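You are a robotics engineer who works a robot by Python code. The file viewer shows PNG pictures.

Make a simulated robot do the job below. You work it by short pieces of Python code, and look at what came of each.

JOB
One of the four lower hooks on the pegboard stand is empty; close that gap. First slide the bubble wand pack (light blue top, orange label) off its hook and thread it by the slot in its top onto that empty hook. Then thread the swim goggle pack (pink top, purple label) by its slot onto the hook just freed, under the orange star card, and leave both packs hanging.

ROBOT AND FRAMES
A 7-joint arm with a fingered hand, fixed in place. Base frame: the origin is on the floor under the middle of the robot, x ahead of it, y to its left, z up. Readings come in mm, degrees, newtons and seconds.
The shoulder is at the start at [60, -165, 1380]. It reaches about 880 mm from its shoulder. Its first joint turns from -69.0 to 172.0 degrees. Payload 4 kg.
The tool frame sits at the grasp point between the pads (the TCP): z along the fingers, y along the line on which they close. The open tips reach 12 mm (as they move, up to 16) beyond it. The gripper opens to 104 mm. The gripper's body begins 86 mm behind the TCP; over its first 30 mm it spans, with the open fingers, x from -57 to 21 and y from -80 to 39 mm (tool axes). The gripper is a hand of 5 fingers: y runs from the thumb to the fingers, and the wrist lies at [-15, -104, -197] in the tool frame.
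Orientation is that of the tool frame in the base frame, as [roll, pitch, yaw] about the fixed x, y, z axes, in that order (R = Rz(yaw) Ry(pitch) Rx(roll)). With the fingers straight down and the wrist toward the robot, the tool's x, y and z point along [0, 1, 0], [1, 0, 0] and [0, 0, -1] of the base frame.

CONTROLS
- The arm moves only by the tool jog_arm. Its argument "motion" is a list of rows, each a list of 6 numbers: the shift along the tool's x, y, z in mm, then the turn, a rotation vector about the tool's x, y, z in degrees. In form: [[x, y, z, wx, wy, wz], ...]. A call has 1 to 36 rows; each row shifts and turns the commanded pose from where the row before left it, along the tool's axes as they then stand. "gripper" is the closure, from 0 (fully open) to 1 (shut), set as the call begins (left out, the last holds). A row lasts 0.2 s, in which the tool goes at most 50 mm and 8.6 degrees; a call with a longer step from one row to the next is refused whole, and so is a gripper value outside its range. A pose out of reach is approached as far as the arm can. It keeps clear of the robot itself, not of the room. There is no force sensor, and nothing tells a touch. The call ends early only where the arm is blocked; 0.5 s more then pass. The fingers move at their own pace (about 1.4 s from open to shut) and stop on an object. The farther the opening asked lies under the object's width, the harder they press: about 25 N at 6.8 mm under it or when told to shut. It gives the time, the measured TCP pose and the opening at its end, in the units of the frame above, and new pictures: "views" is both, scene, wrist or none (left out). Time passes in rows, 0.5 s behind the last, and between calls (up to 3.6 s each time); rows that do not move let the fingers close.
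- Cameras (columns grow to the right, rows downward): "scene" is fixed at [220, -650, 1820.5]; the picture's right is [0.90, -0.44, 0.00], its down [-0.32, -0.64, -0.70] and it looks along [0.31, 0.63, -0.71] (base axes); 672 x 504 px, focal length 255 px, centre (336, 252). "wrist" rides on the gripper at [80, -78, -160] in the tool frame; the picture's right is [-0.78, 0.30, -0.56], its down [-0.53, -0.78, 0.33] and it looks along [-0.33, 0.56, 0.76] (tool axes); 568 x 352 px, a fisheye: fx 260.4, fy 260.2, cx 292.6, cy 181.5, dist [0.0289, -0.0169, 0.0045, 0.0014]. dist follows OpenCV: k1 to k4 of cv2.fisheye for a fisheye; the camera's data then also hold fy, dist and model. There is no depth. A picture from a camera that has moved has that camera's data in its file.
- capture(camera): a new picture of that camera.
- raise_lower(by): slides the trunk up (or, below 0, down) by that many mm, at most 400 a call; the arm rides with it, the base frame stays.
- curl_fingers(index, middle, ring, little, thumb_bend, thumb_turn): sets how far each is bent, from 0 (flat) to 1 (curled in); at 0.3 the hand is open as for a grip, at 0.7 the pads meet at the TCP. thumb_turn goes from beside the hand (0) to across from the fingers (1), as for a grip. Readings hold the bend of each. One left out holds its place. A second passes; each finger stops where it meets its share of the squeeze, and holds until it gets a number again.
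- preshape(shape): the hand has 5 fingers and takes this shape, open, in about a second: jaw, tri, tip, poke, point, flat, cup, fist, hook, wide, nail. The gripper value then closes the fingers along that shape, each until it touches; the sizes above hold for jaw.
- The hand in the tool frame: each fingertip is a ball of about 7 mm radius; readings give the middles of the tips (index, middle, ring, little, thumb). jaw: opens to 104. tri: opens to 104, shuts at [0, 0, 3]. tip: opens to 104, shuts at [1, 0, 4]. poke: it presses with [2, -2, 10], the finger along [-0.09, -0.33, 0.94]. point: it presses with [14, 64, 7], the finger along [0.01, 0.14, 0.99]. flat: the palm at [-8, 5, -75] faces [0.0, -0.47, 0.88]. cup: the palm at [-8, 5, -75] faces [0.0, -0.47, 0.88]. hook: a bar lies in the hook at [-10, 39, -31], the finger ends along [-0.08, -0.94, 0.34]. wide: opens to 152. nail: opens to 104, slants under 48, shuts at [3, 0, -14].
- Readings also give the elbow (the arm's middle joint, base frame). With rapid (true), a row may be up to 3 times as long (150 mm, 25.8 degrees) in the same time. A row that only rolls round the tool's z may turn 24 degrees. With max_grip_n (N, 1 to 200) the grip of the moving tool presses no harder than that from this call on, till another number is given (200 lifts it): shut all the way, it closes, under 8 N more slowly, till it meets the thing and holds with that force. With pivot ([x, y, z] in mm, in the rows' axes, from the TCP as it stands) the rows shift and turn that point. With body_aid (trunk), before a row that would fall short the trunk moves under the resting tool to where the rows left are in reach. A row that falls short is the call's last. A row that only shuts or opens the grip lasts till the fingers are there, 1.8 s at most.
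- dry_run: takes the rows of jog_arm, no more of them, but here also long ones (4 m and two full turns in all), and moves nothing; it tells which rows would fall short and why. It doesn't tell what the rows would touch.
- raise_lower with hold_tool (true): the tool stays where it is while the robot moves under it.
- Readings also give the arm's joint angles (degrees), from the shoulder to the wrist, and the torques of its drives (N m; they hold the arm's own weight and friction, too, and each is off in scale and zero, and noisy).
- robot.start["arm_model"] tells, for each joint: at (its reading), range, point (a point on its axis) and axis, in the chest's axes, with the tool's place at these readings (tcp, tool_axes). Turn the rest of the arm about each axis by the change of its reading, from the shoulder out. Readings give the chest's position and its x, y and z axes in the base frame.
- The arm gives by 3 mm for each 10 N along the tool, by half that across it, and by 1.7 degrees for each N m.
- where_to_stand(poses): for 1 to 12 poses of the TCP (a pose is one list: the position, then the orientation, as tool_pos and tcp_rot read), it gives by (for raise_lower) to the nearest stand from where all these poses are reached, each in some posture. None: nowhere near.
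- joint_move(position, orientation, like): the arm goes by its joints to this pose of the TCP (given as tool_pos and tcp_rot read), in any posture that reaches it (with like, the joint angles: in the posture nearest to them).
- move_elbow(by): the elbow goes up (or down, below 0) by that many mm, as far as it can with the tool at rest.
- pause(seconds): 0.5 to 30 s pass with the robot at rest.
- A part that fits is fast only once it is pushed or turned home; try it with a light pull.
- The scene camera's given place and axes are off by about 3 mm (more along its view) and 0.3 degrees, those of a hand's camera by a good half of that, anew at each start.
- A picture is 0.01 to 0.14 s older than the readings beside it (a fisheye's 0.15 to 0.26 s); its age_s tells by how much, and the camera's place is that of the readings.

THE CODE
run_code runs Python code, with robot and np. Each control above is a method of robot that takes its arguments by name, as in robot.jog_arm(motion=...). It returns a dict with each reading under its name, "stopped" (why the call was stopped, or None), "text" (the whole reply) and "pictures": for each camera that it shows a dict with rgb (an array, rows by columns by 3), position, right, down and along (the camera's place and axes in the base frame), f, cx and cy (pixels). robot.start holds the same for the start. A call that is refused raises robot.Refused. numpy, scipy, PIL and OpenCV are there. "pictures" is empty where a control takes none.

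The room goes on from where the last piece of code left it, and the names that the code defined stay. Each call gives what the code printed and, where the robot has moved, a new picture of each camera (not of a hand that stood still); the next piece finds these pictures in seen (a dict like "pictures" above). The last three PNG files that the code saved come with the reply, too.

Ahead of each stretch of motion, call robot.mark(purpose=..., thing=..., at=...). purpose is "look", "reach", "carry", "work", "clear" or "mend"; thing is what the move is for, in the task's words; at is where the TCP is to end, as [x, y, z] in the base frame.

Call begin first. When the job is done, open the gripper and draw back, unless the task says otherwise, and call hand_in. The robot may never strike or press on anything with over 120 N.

Request:
begin()

```text
The code runs in /workdir/runs/start0.
time_s: 0.0
tool_pos: [383.1, 131.7, 1509.4]
tcp_rot: [-179.9, 0.0, 90.0]
opening: 103.5
shape: jaw
bend: [0.3, 0.3, 0.3, 0.3, 0.3, 0.97]
fingertips: [[5.8, 57.9, 3.1], [-11.1, 59.2, 3.6], [-28.1, 58.6, -1.0], [-42.0, 56.5, -19.2], [0.1, -59.2, 2.1]]
joint angles: [147.9, 9.0, -91.5, 93.2, 110.6, -90.7, 84.0]
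joint torques: [11.17, 2.84, 3.33, -5.1, -0.84, 0.01, 0.16]
elbow: [238.6, -200.7, 1668.9]
trunk travel left (down, up): [-875.0, 35.0]
chest position: [3.5, -1.6, 1379.4]
chest axes: [[1.0, -0.0002, -0.0018], [0.0002, 1.0, 0.0008], [0.0018, -0.0008, 1.0]]
at 0 s; pictures: scene, wrist
```

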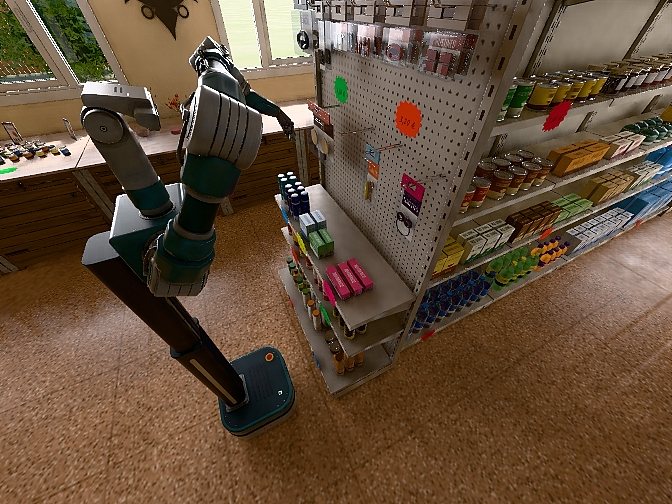

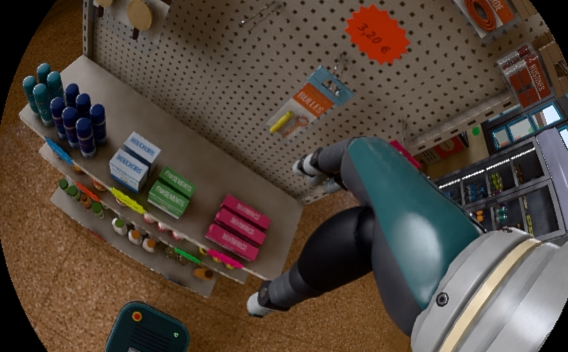

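```python
import numpy as np, cv2
from PIL import Image
s=robot.start
print(s.keys())
print(s['arm_model'])
for k,p in s['pictures'].items():
    print(k,{a:(b if a!='rgb' else b.shape) for a,b in p.items()})
def crop(p,box,sc,name):
    im=Image.fromarray(p['rgb']).crop(box)
    im=im.resize((int(im.width*sc),int(im.height*sc)),Image.BICUBIC); im.save(name)
P0=s['pictures']
crop(P0['scene'],(290,60,460,260),6,'a.png')
crop(P0['wrist'],(200,0,440,200),5,'b.png')
```

```text
dict_keys(['stopped', 'text', 'time_s', 'tool_pos', 'tcp_rot', 'opening', 'shape', 'bend', 'fingertips', 'joint angles', 'joint torques', 'elbow', 'trunk travel left (down, up)', 'chest position', 'chest axes', 'pictures', 'arm_model'])
{'at': [147.9, 9.01, -91.55, 93.16, 110.62, -90.65, 84.0], 'range': [[-66.0, 170.0], [-23.0, 147.0], [-147.0, 147.0], [2.0, 144.0], [-164.0, 164.0], [-115.0, 115.0], [-172.0, 172.0]], 'point': [[57.5, -93.8, 0.1], [57.5, -163.8, 0.1], [110.9, -179.7, 85.6], [237.6, -197.1, 287.3], [256.0, -97.3, 311.5], [272.7, 119.1, 327.0], [306.0, 119.1, 283.2]], 'axis': [[0.0, -1.0, 0.0008], [0.8481, -0.0004, -0.5299], [0.5233, -0.1558, 0.8378], [-0.8455, 0.0271, 0.5332], [0.0768, 0.9945, 0.0712], [0.7922, -0.1043, 0.6012], [0.6044, -0.0011, -0.7967]], 'slides': [False, False, False, False, False, False, False], 'tcp': [377.8, 133.9, 130.1], 'tool_axes': [[0.0004, 1.0, -0.0011], [1.0, -0.0004, 0.0033], [0.0033, -0.0011, -1.0]]}
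scene {'position': array([ 220. , -650. , 1820.5]), 'right': array([ 0.8968, -0.4423,  0.    ]), 'down': array([-0.3151, -0.6389, -0.7017]), 'along': array([ 0.3104,  0.6294, -0.7124]), 'f': 254.9, 'cx': 336.0, 'cy': 252.0, 'age_s': 0.095, 'rgb': (504, 672, 3)}
wrist {'position': array([ 306.6,  211.8, 1670.6]), 'right': array([ 0.2954, -0.776 ,  0.5573]), 'down': array([-0.7781, -0.5338, -0.3309]), 'along': array([ 0.5544, -0.3358, -0.7615]), 'f': 260.4, 'cx': 292.6, 'cy': 181.5, 'fy': 260.2, 'dist': array([ 0.0289, -0.0169,  0.0045,  0.0014]), 'model': 'fisheye', 'age_s': 0.205, 'rgb': (352, 568, 3)}
at 0 s; pictures: a.png, b.png
```

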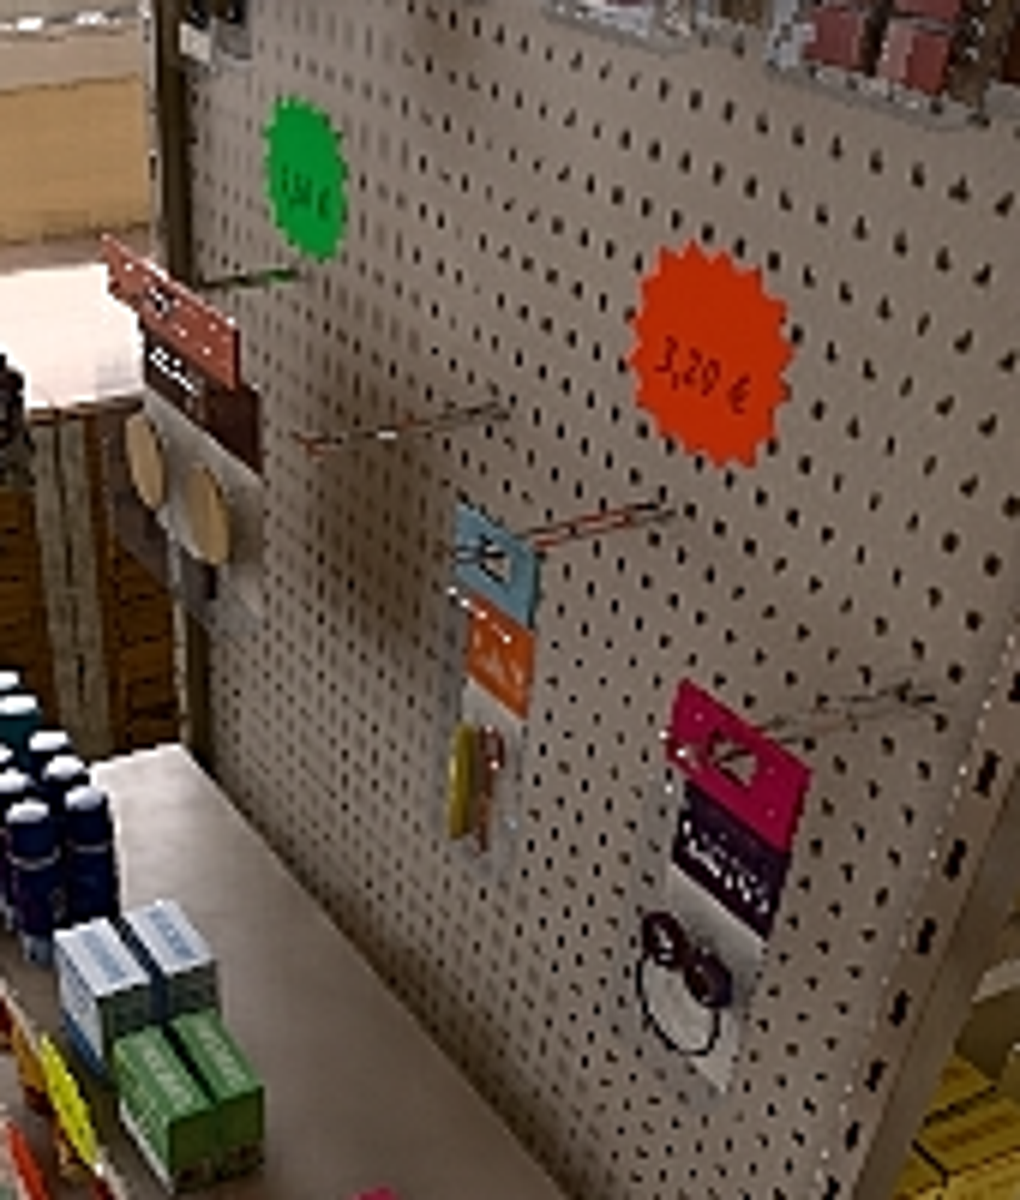

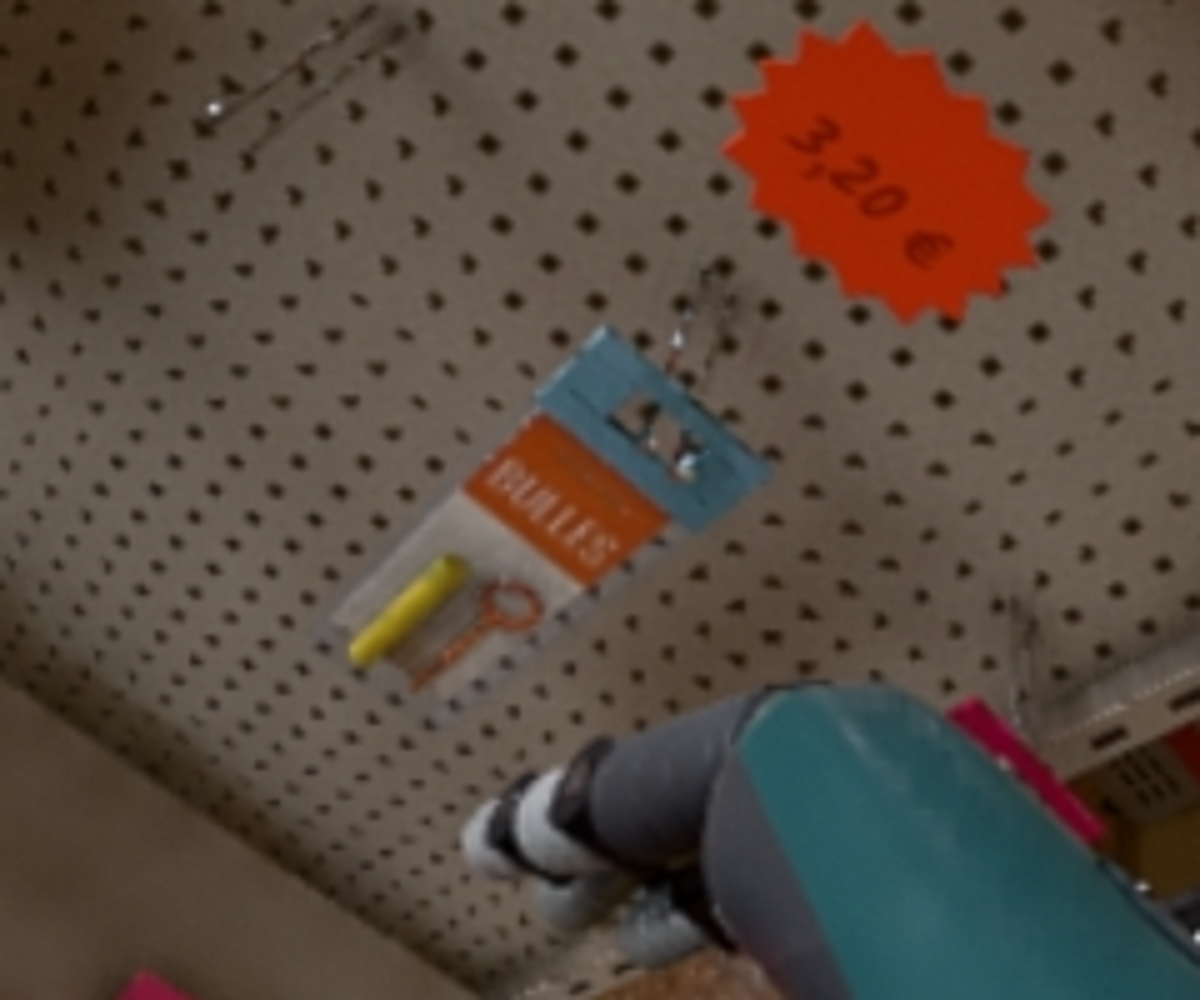

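```python
from scipy.spatial.transform import Rotation as Rot
from scipy.optimize import least_squares
np.set_printoptions(precision=1,suppress=True,linewidth=160)
def axes(p):
    M=np.array([p['right'],p['down'],p['along']],float).T
    u,_,v=np.linalg.svd(M); return u@v
def ray(p,uv):
    u,v=uv
    if p.get('model')=='fisheye':
        x=(u-p['cx'])/p['f']; y=(v-p['cy'])/p['fy']
        td=np.hypot(x,y); k=p['dist']; t=td
        for _ in range(20):
            t=td/(1+k[0]*t**2+k[1]*t**4+k[2]*t**6+k[3]*t**8)
        d=np.array([x/td*np.sin(t),y/td*np.sin(t),np.cos(t)]) if td>1e-9 else np.array([0,0,1.])
    else:
        d=np.array([(u-p['cx'])/p['f'],(v-p['cy'])/p['f'],1.]); d/=np.linalg.norm(d)
    return np.array(p['position'],float), axes(p)@d
def proj(p,X):
    X=np.atleast_2d(np.array(X,float))
    c=(X-np.array(p['position']))@axes(p)
    if p.get('model')=='fisheye':
        r=np.hypot(c[:,0],c[:,1]); t=np.arctan2(r,c[:,2]); k=p['dist']
        td=t*(1+k[0]*t**2+k[1]*t**4+k[2]*t**6+k[3]*t**8)
        o=np.stack([p['cx']+p['f']*td*c[:,0]/r,p['cy']+p['fy']*td*c[:,1]/r],1)
    else:
        o=np.stack([p['cx']+p['f']*c[:,0]/c[:,2],p['cy']+p['f']*c[:,1]/c[:,2]],1)
    return o if len(o)>1 else o[0]
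def tri(obs):
    A=np.zeros((3,3)); b=np.zeros(3)
    for p,uv in obs:
        o,d=ray(p,uv); M=np.eye(3)-np.outer(d,d); A+=M; b+=M@o
    X=np.linalg.solve(A,b)
    return X,[np.round(proj(p,X)-np.array(uv),1) for p,uv in obs]
def c2(box,sc,xy): return (box[0]+(xy[0]+0.5)/sc-0.5, box[1]+(xy[1]+0.5)/sc-0.5)
S=P0['scene'];W=P0['wrist']
bs=(290,60);bw=(200,0)
prs={'blue TL':((458,503),(605,326)),'blue TR':((540,545),(775,466)),'blue BR':((535,628),(697,534)),'orange BR':((525,718),(590,587)),
'star c':((711,353),(886,174)),'yellow top':((464,728),(455,567)),'yellow bot':((457,835),(358,656)),'pink TL':((684,680),(975,700)),'pink TR':((812,768),(1105,830)),
'empty tipL':((295,435),(213,108)),'empty base':((503,405),(390,20)),'mid base':((670,510),(718,280))}
for k,(a,b) in prs.items():
    print(k,*tri([(S,c2(bs,6,a)),(W,c2(bw,5,b))]))
crop(S,(325,110,385,160),16,'a.png')
crop(S,(355,130,445,245),10,'b.png')
crop(W,(220,0,370,120),8,'c.png')
```

```text
blue TL [ 729.3  137.9 1435.7] [array([-0.2,  0.4]), array([ 0.5, -0.6])]
blue TR [ 731.8   54.4 1440. ] [array([-0.5,  1.1]), array([ 1.2, -1.6])]
blue BR [ 733.    51.  1391.5] [array([-0.6,  0.9]), array([ 1.1, -1.4])]
orange BR [ 740.1   58.9 1328. ] [array([-0.4,  0.6]), array([ 0.7, -1. ])]
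star c [ 856.    82.7 1516.2] [array([-0.3,  1.1]), array([ 1. , -1.2])]
yellow top [ 729.   109.1 1298.4] [array([-0.4,  0.5]), array([ 0.6, -0.9])]
yellow bot [ 731.2  109.5 1214. ] [array([-0.5,  0.6]), array([ 0.8, -1.1])]
pink TL [ 732.5  -85.  1424.5] [array([-0.5,  0.8]), array([ 0.8, -1. ])]
pink TR [ 732.4 -184.7 1426.7] [array([-0.6,  0.9]), array([ 0.8, -1. ])]
empty tipL [ 696.3  292.7 1429.2] [array([-0.2,  0.5]), array([ 0.6, -1. ])]
empty base [ 851.1  280.7 1425.4] [array([-0.4,  1.1]), array([ 1.1, -1.7])]
mid base [ 857.6   95.4 1422.6] [array([-0.3,  0.7]), array([ 0.7, -0.9])]
at 0 s; pictures: a.png, b.png, c.png
```

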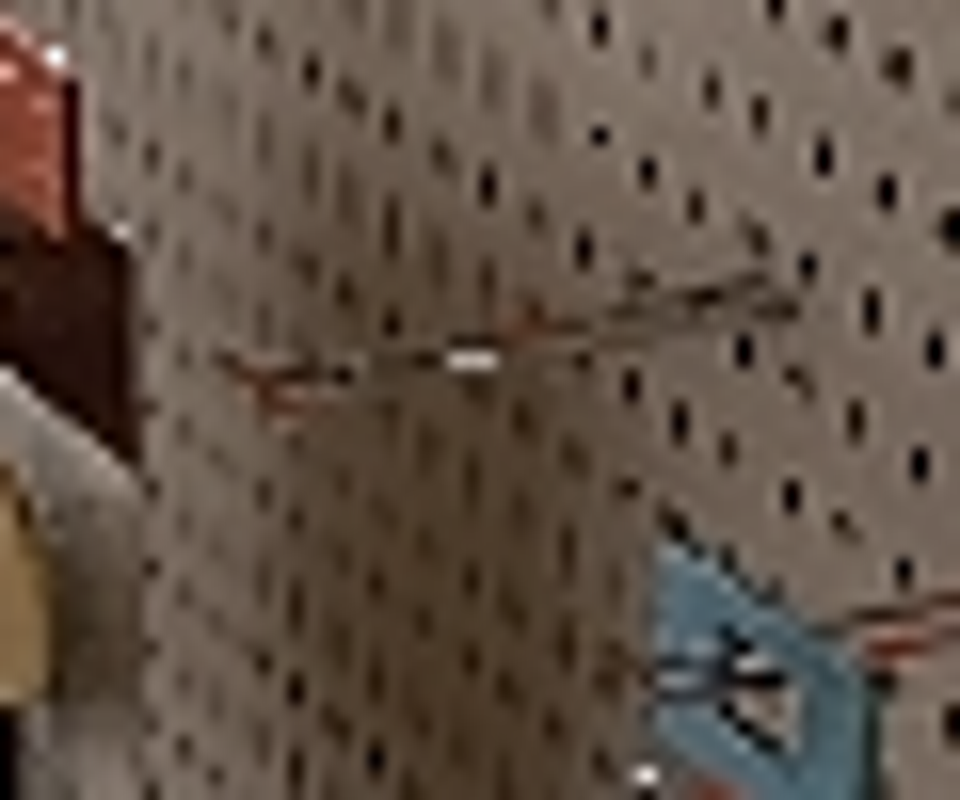

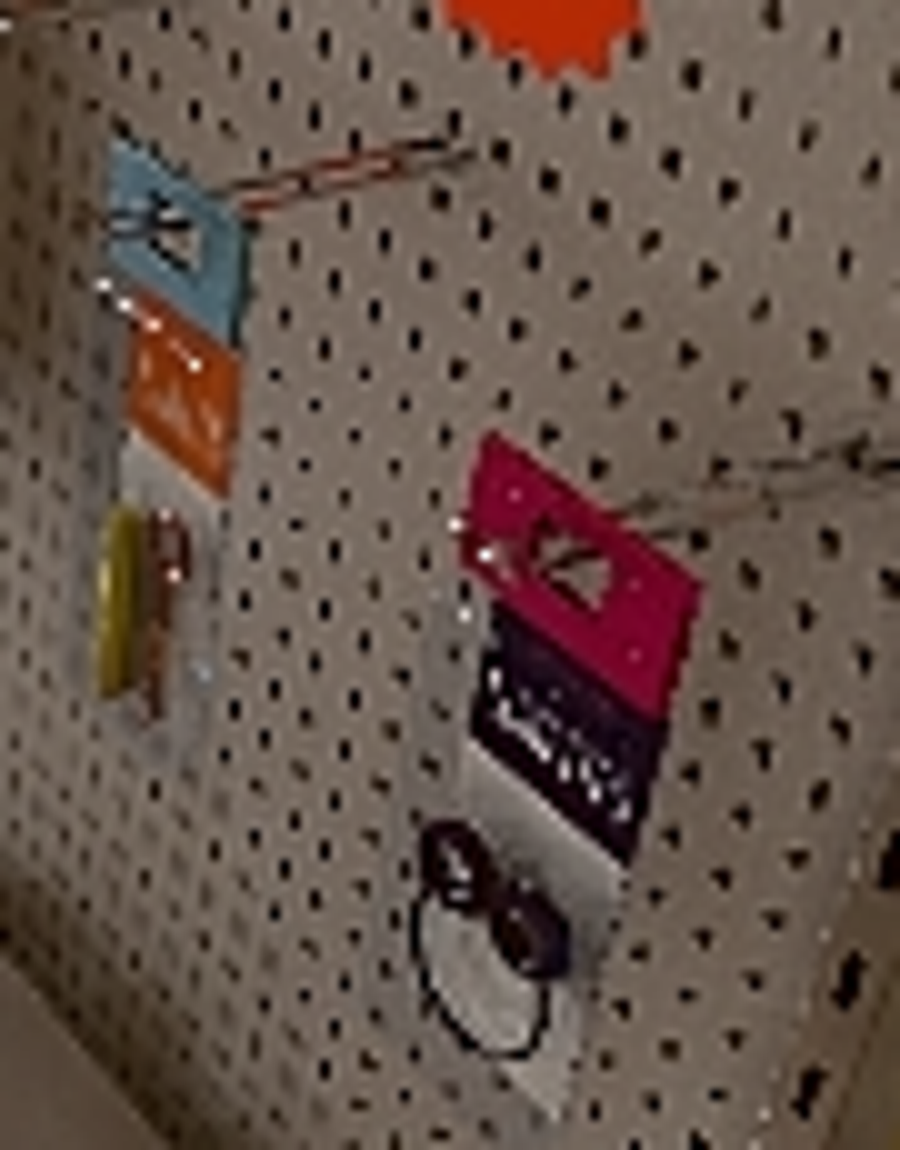

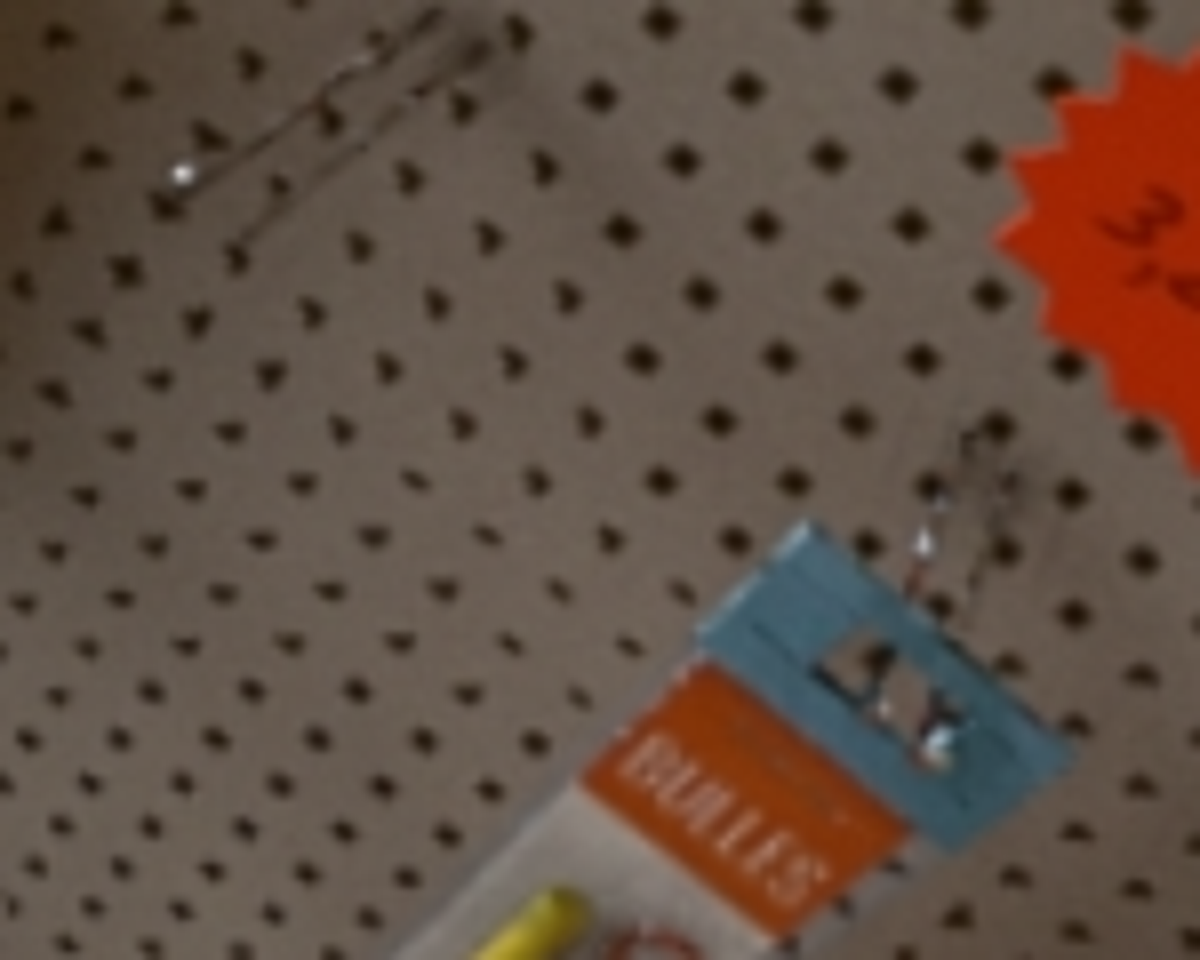

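```python
am=s['arm_model']; q0=np.array(am['at']); rng=np.array(am['range'])
def fk(q,chest=np.array(s['chest position'])):
    R=np.eye(3); t=np.zeros(3); pts=[]
    for i in range(7):
        a=np.array(am['axis'][i]); a=a/np.linalg.norm(a); p=np.array(am['point'][i])
        pts.append(R@p+t+chest)
        Ri=Rot.from_rotvec(a*np.radians(q[i]-q0[i])).as_matrix()
        t=R@(p-Ri@p)+t; R=R@Ri
    return R@np.array(am['tcp'])+t+chest, R@np.array(am['tool_axes']).T, np.array(pts)
def Rg(yaw,phi=0):
    # side pinch: fingers to the left, yawed toward the board by yaw, dipped by phi
    f=np.radians(phi)
    R=np.array([[0,np.sin(f),np.cos(f)],[1,0,0],[0,np.cos(f),-np.sin(f)]]).T
    return Rot.from_euler('z',-yaw,degrees=True).as_matrix()@R
def rpy(R): return Rot.from_matrix(R).as_euler('xyz',degrees=True)
def Rof(r): return Rot.from_euler('xyz',r['tcp_rot'],degrees=True).as_matrix()
def ik(p,R,qi,w=0.02):
    def f(q):
        P,RR,_=fk(q)
        return np.r_[P-p,Rot.from_matrix(RR@R.T).as_rotvec()*300,(q-qi)*w]
    r=least_squares(f,np.clip(qi,rng[:,0]+1,rng[:,1]-1),bounds=(rng[:,0],rng[:,1]))
    return r.x,np.linalg.norm(r.fun[:6])
def mkrows(p0,R0,way,step=30,astep=6):
    rows=[];p=np.array(p0,float);R=R0
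    for (p1,R1) in way:
        p1=np.array(p1,float); rv=Rot.from_matrix(R.T@R1).as_rotvec()
        n=max(1,int(np.ceil(max(np.linalg.norm(p1-p)/step,np.degrees(np.linalg.norm(rv))/astep))))
        d=(p1-p)/n
        for i in range(n):
            rows.append([float(x) for x in np.r_[R.T@d,np.degrees(rv/n)]])
            R=R@Rot.from_rotvec(rv/n).as_matrix()
        p=p1
    return rows
print(fk(q0)[0])
keys=[((600,15,1345),Rg(30)),((731,78,1345),Rg(12)),((660,265,1350),Rg(12)),((740,265,1345),Rg(12)),((731,-160,1330),Rg(12)),((660,-160,1330),Rg(12))]
for qi in [q0,np.array([60,40,-40,80,60,0,0.]),np.array([30,20,0,90,0,0,0.]),np.array([90,60,-80,80,0,0,0.])]:
    print('seed',qi)
    q=qi
    for p,R in keys:
        q,e=ik(np.array(p),R,q); print(p,q,round(e,1),'elbow',fk(q)[2][3])
rows=mkrows(s['tool_pos'],Rof(s),keys,step=200,astep=30)
print(len(rows)); print(robot.dry_run(motion=rows)['text'])
```

```text
[ 381.3  132.3 1509.5]
seed [147.9   9.  -91.5  93.2 110.6 -90.7  84. ]
(600, 15, 1345) [ 41.2  33.1 -40.7 121.3   3.7 -48.5 135.5] 0.0 elbow [ 265.  -340.3 1170.3]
(731, 78, 1345) [ 74.2  29.1 -73.3  79.2  27.9  -8.6 136.6] 0.0 elbow [ 357.3 -314.3 1302.1]
(660, 265, 1350) [ 66.    5.6 -64.3  81.5   4.1 -30.  143.8] 0.0 elbow [ 375.3 -180.9 1249.4]
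(740, 265, 1345) [ 73.6   0.1 -68.4  57.7  10.3 -14.3 143.4] 0.0 elbow [ 389.4 -147.6 1291.1]
(731, -160, 1330) [ 80.7  52.3 -86.3  72.4   9.   21.5 165.8] 0.0 elbow [ 282.  -422.3 1345.1]
(660, -160, 1330) [ 75.6  63.7 -81.6  91.5  11.   14.1 162.2] 0.0 elbow [ 225.  -461.4 1340.9]
seed [ 60.  40. -40.  80.  60.   0.   0.]
(600, 15, 1345) [ 23.  -10.3  -5.3 121.3  16.4 -58.3  73.8] 0.0 elbow [ 210.3 -103.2 1079.8]
(731, 78, 1345) [ 45.9  -8.5  -1.8  79.2  46.6 -49.4  49.9] 0.0 elbow [ 316.6 -114.5 1160.3]
(660, 265, 1350) [ 40.8 -23.  -19.   81.5  18.5 -39.6  71.7] 0.0 elbow [ 278.6  -26.6 1157.3]
(740, 265, 1345) [ 54.9 -19.8 -17.7  57.8  33.  -28.   64. ] 0.0 elbow [ 332.3  -44.4 1212.9]
(731, -160, 1330) [ 46.7  13.7  10.8  72.5  73.5 -62.5  35.2] 0.0 elbow [ 314.6 -249.6 1168.4]
(660, -160, 1330) [ 35.9  14.6  13.5  91.5  72.5 -65.7  44.6] 0.0 elbow [ 269.3 -255.7 1125.7]
seed [30. 20.  0. 90.  0.  0.  0.]
(600, 15, 1345) [ 22.7 -23.    2.6 121.3  17.  -62.2  58.9] 0.0 elbow [ 200.6  -33.5 1098.3]
(731, 78, 1345) [ 46.4 -16.5   8.6  79.2  41.5 -55.3  42.2] 0.0 elbow [ 311.5  -71.5 1168.8]
(660, 265, 1350) [ 40.8 -23.  -19.   81.5  18.5 -39.6  71.7] 0.0 elbow [ 278.6  -26.6 1157.3]
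(740, 265, 1345) [ 54.9 -19.8 -17.7  57.8  33.  -28.   64. ] 0.0 elbow [ 332.3  -44.4 1212.9]
(731, -160, 1330) [ 46.7  13.7  10.8  72.5  73.5 -62.5  35.2] 0.0 elbow [ 314.6 -249.6 1168.4]
(660, -160, 1330) [ 35.9  14.6  13.5  91.5  72.5 -65.7  44.6] 0.0 elbow [ 269.3 -255.7 1125.7]
seed [ 90.  60. -80.  80.   0.   0.   0.]
(600, 15, 1345) [ 26.8   8.8 -17.6 121.3  13.  -53.   97.9] 0.0 elbow [ 230.6 -211.5 1087.8]
(731, 78, 1345) [ 48.3   4.9 -19.1  79.2  53.7 -38.3  63.3] 0.0 elbow [ 327.4 -187.8 1168.6]
(660, 265, 1350) [ 41.8 -20.6 -21.9  81.5  18.4 -38.7  75.9] 0.0 elbow [ 285.7  -39.1 1156.9]
(740, 265, 1345) [ 55.7 -17.9 -21.4  57.8  33.3 -26.8  68. ] 0.0 elbow [ 337.1  -54.2 1214. ]
(731, -160, 1330) [ 46.4  15.3   8.5  72.5  75.5 -60.9  35.8] 0.0 elbow [ 312.  -258.  1168.8]
(660, -160, 1330) [ 35.4  16.6  11.5  91.5  74.2 -63.5  45.3] 0.0 elbow [ 265.5 -266.7 1126.7]
12
every row is in reach
fingertips at the last pose, as now bent (base frame): [[716.0, -168.0, 1337.0], [717.0, -168.0, 1320.0], [717.0, -172.0, 1303.0], [711.0, -190.0, 1288.0], [601.0, -145.0, 1330.0]]
at 0 s; pictures: scene, wrist
```

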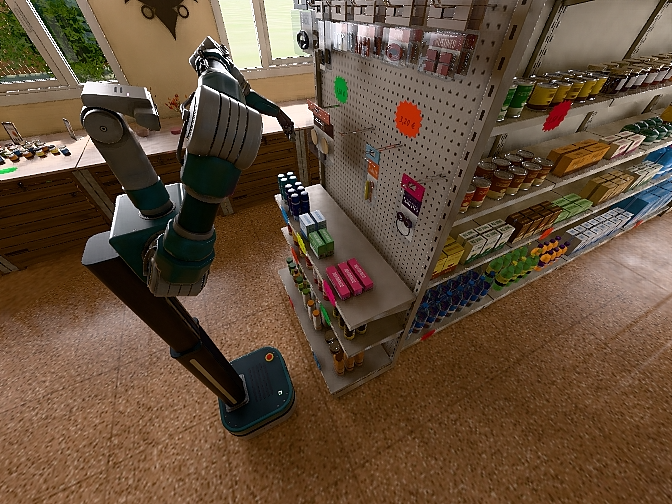

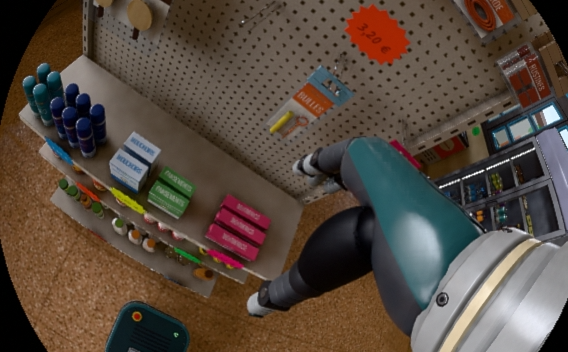

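```python
LOG=[]
cur=s
cmd=[np.array(s['tool_pos'],float),Rof(s)]
def go(way,step=30,astep=6,views='both',**kw):
    global cur,cmd
    rows=mkrows(cmd[0],cmd[1],way,step,astep)
    r=robot.jog_arm(motion=rows,views=views,**kw)
    cur=r; LOG.append(r)
    if r['stopped']: cmd=[np.array(r['tool_pos'],float),Rof(r)]
    else: cmd=[np.array(way[-1][0],float),way[-1][1]]
    print(r['text']); print('err',np.array(r['tool_pos'])-way[-1][0],Rot.from_matrix(Rof(r)@way[-1][1].T).as_rotvec(degrees=True))
    return r
robot.mark(purpose='reach',thing='bubble wand pack',at=[600,15,1345])
r1=go([((600,15,1345),Rg(30))],step=30,astep=6,gripper=0.35)
crop(seen['wrist'] if False else r1['pictures']['wrist'],(0,0,568,352),2.5,'a.png')
```

```text
time_s: 4.5
tool_pos: [600.2, 15.0, 1346.3]
tcp_rot: [88.0, -90.0, 152.1]
opening: 70.1
shape: jaw
bend: [0.44, 0.44, 0.44, 0.44, 0.43, 0.99]
fingertips: [[6.0, 41.0, 4.2], [-10.9, 41.4, 4.0], [-27.0, 41.9, 0.3], [-42.1, 43.8, -13.1], [0.6, -41.5, 2.7]]
joint angles: [71.2, 46.8, -77.0, 121.5, -6.5, -49.8, 172.2]
joint torques: [16.34, 0.23, 6.54, 1.11, -0.99, 0.07, 0.04]
elbow: [295.1, -398.3, 1306.5]
joints allow a turn about the tool's z of: [110.0, -50.0]
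trunk travel left (down, up): [-875.0, 35.0]
chest position: [4.1, -3.3, 1380.0]
chest axes: [[1.0, 0.0, -0.0025], [0.0, 1.0, 0.0024], [0.0025, -0.0024, 1.0]]
err [0.2 0.  1.3] [-0.  -0.   0.1]
at 4 s; pictures: scene, wrist, a.png
```

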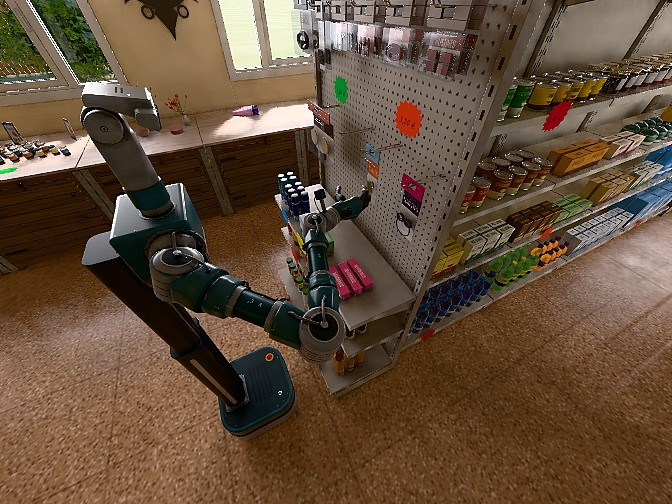

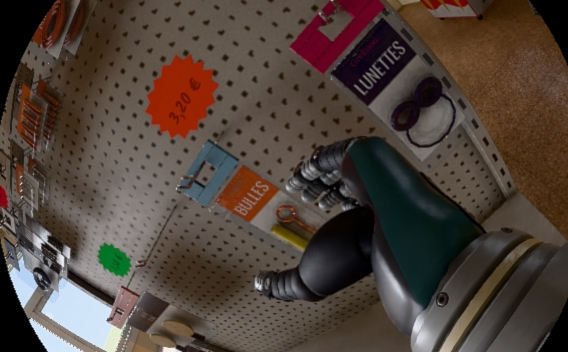

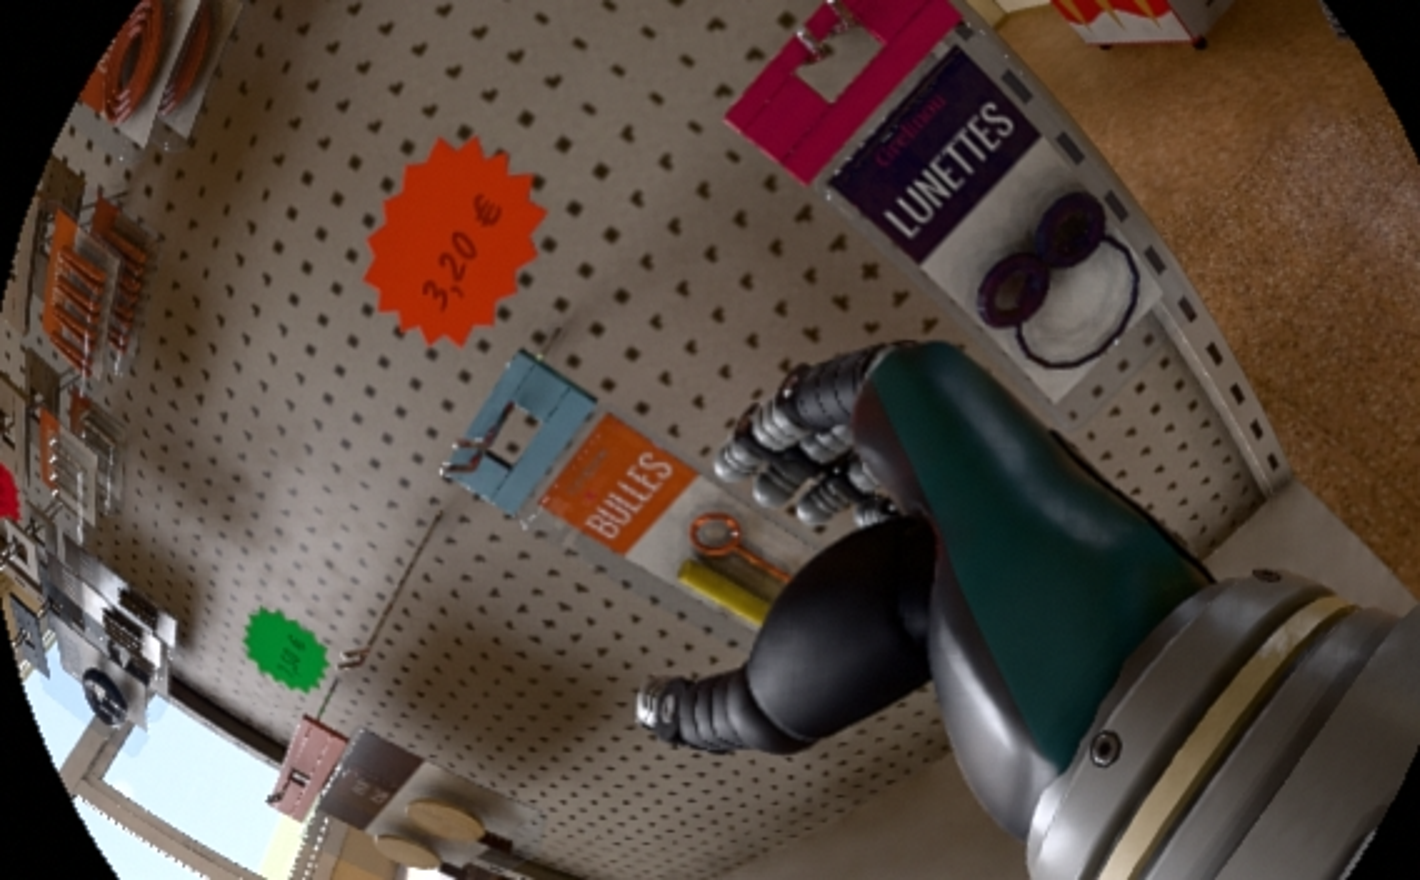

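```python
def virt(p,X,half,name=None,N=1000,gain=1.5):
    o=np.array(p['position'],float); a=np.array(X,float)-o; D=np.linalg.norm(a); a/=D
    r=np.cross(a,[0,0,1.]); r/=np.linalg.norm(r); d=np.cross(a,r)
    f=N/2/(half/D)
    v={'position':o,'right':r,'down':d,'along':a,'f':f,'cx':N/2,'cy':N/2}
    uu,vv=np.meshgrid(np.arange(N),np.arange(N))
    X3=o+((uu.ravel()-N/2)/f)[:,None]*r+((vv.ravel()-N/2)/f)[:,None]*d+a
    m=proj(p,X3).astype(np.float32).reshape(N,N,2)
    im=cv2.remap(p['rgb'],m[...,0],m[...,1],cv2.INTER_CUBIC)
    im=np.clip(im.astype(float)*gain,0,255).astype(np.uint8)
    v['rgb']=im; v['src']=p
    if name: Image.fromarray(im).save(name)
    return v
W1=r1['pictures']['wrist']; S1=r1['pictures']['scene']
va=virt(W1,(720,95,1400),70,'a.png')
vb=virt(W1,(720,282,1420),70,'b.png')
vc=virt(W1,(731,-135,1330),160,'c.png')
print(W1['position'])
```

```text
[ 453.6  -84.7 1428.3]
at 4 s; pictures: a.png, b.png, c.png
```

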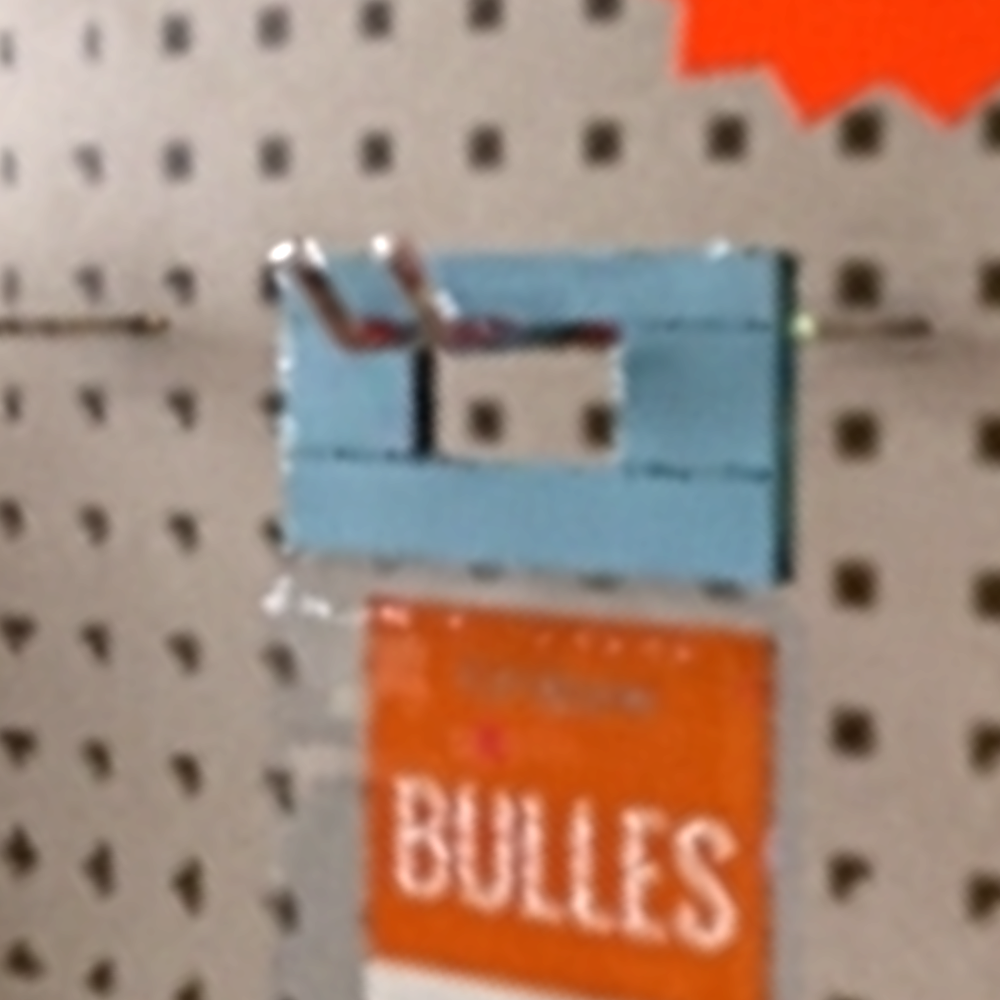

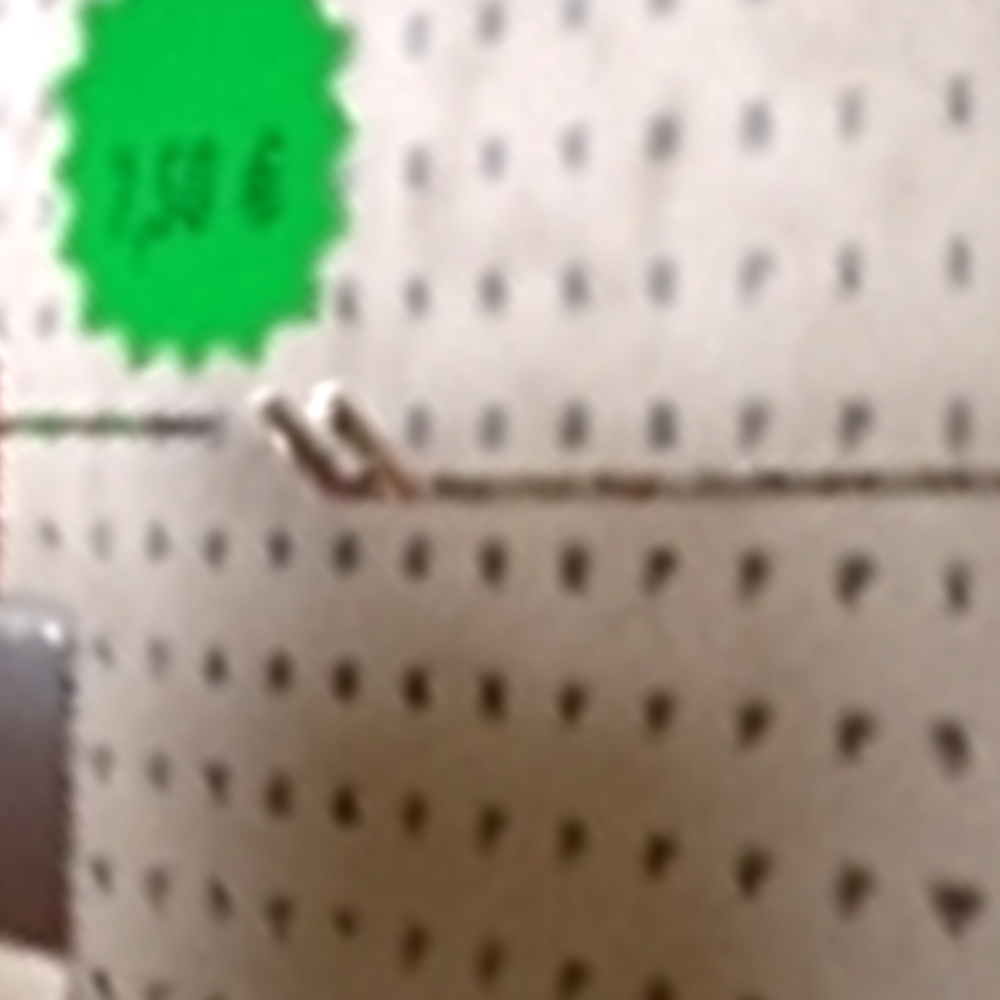

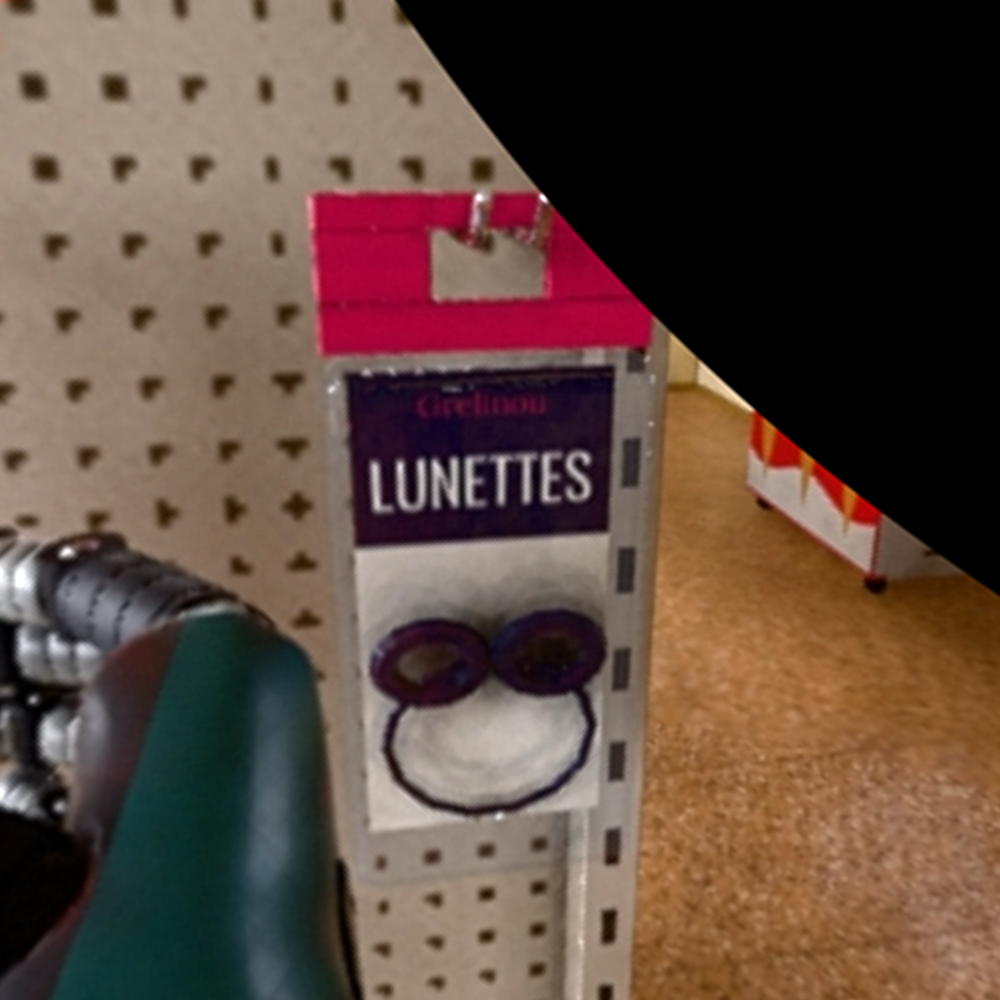

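```python
def ortho(p,x0,yr,zr,sc,name=None,gain=1.5):
    ys=np.arange(yr[0],yr[1],-1/sc); zs=np.arange(zr[0],zr[1],-1/sc)
    Y,Z=np.meshgrid(ys,zs)
    X3=np.stack([np.full(Y.size,x0),Y.ravel(),Z.ravel()],1)
    m=proj(p,X3).astype(np.float32).reshape(*Y.shape,2)
    im=cv2.remap(p['rgb'],m[...,0],m[...,1],cv2.INTER_CUBIC)
    im=np.clip(im.astype(float)*gain,0,255).astype(np.uint8)
    if name: Image.fromarray(im).save(name)
    return im
ortho(W,856,(450,-250),(1650,1100),2,'a.png');ortho(W1,856,(450,-250),(1650,1100),2,'b.png');ortho(S1,856,(450,-250),(1650,1100),2,'c.png');
```

```text
at 4 s; pictures: a.png, b.png, c.png
```

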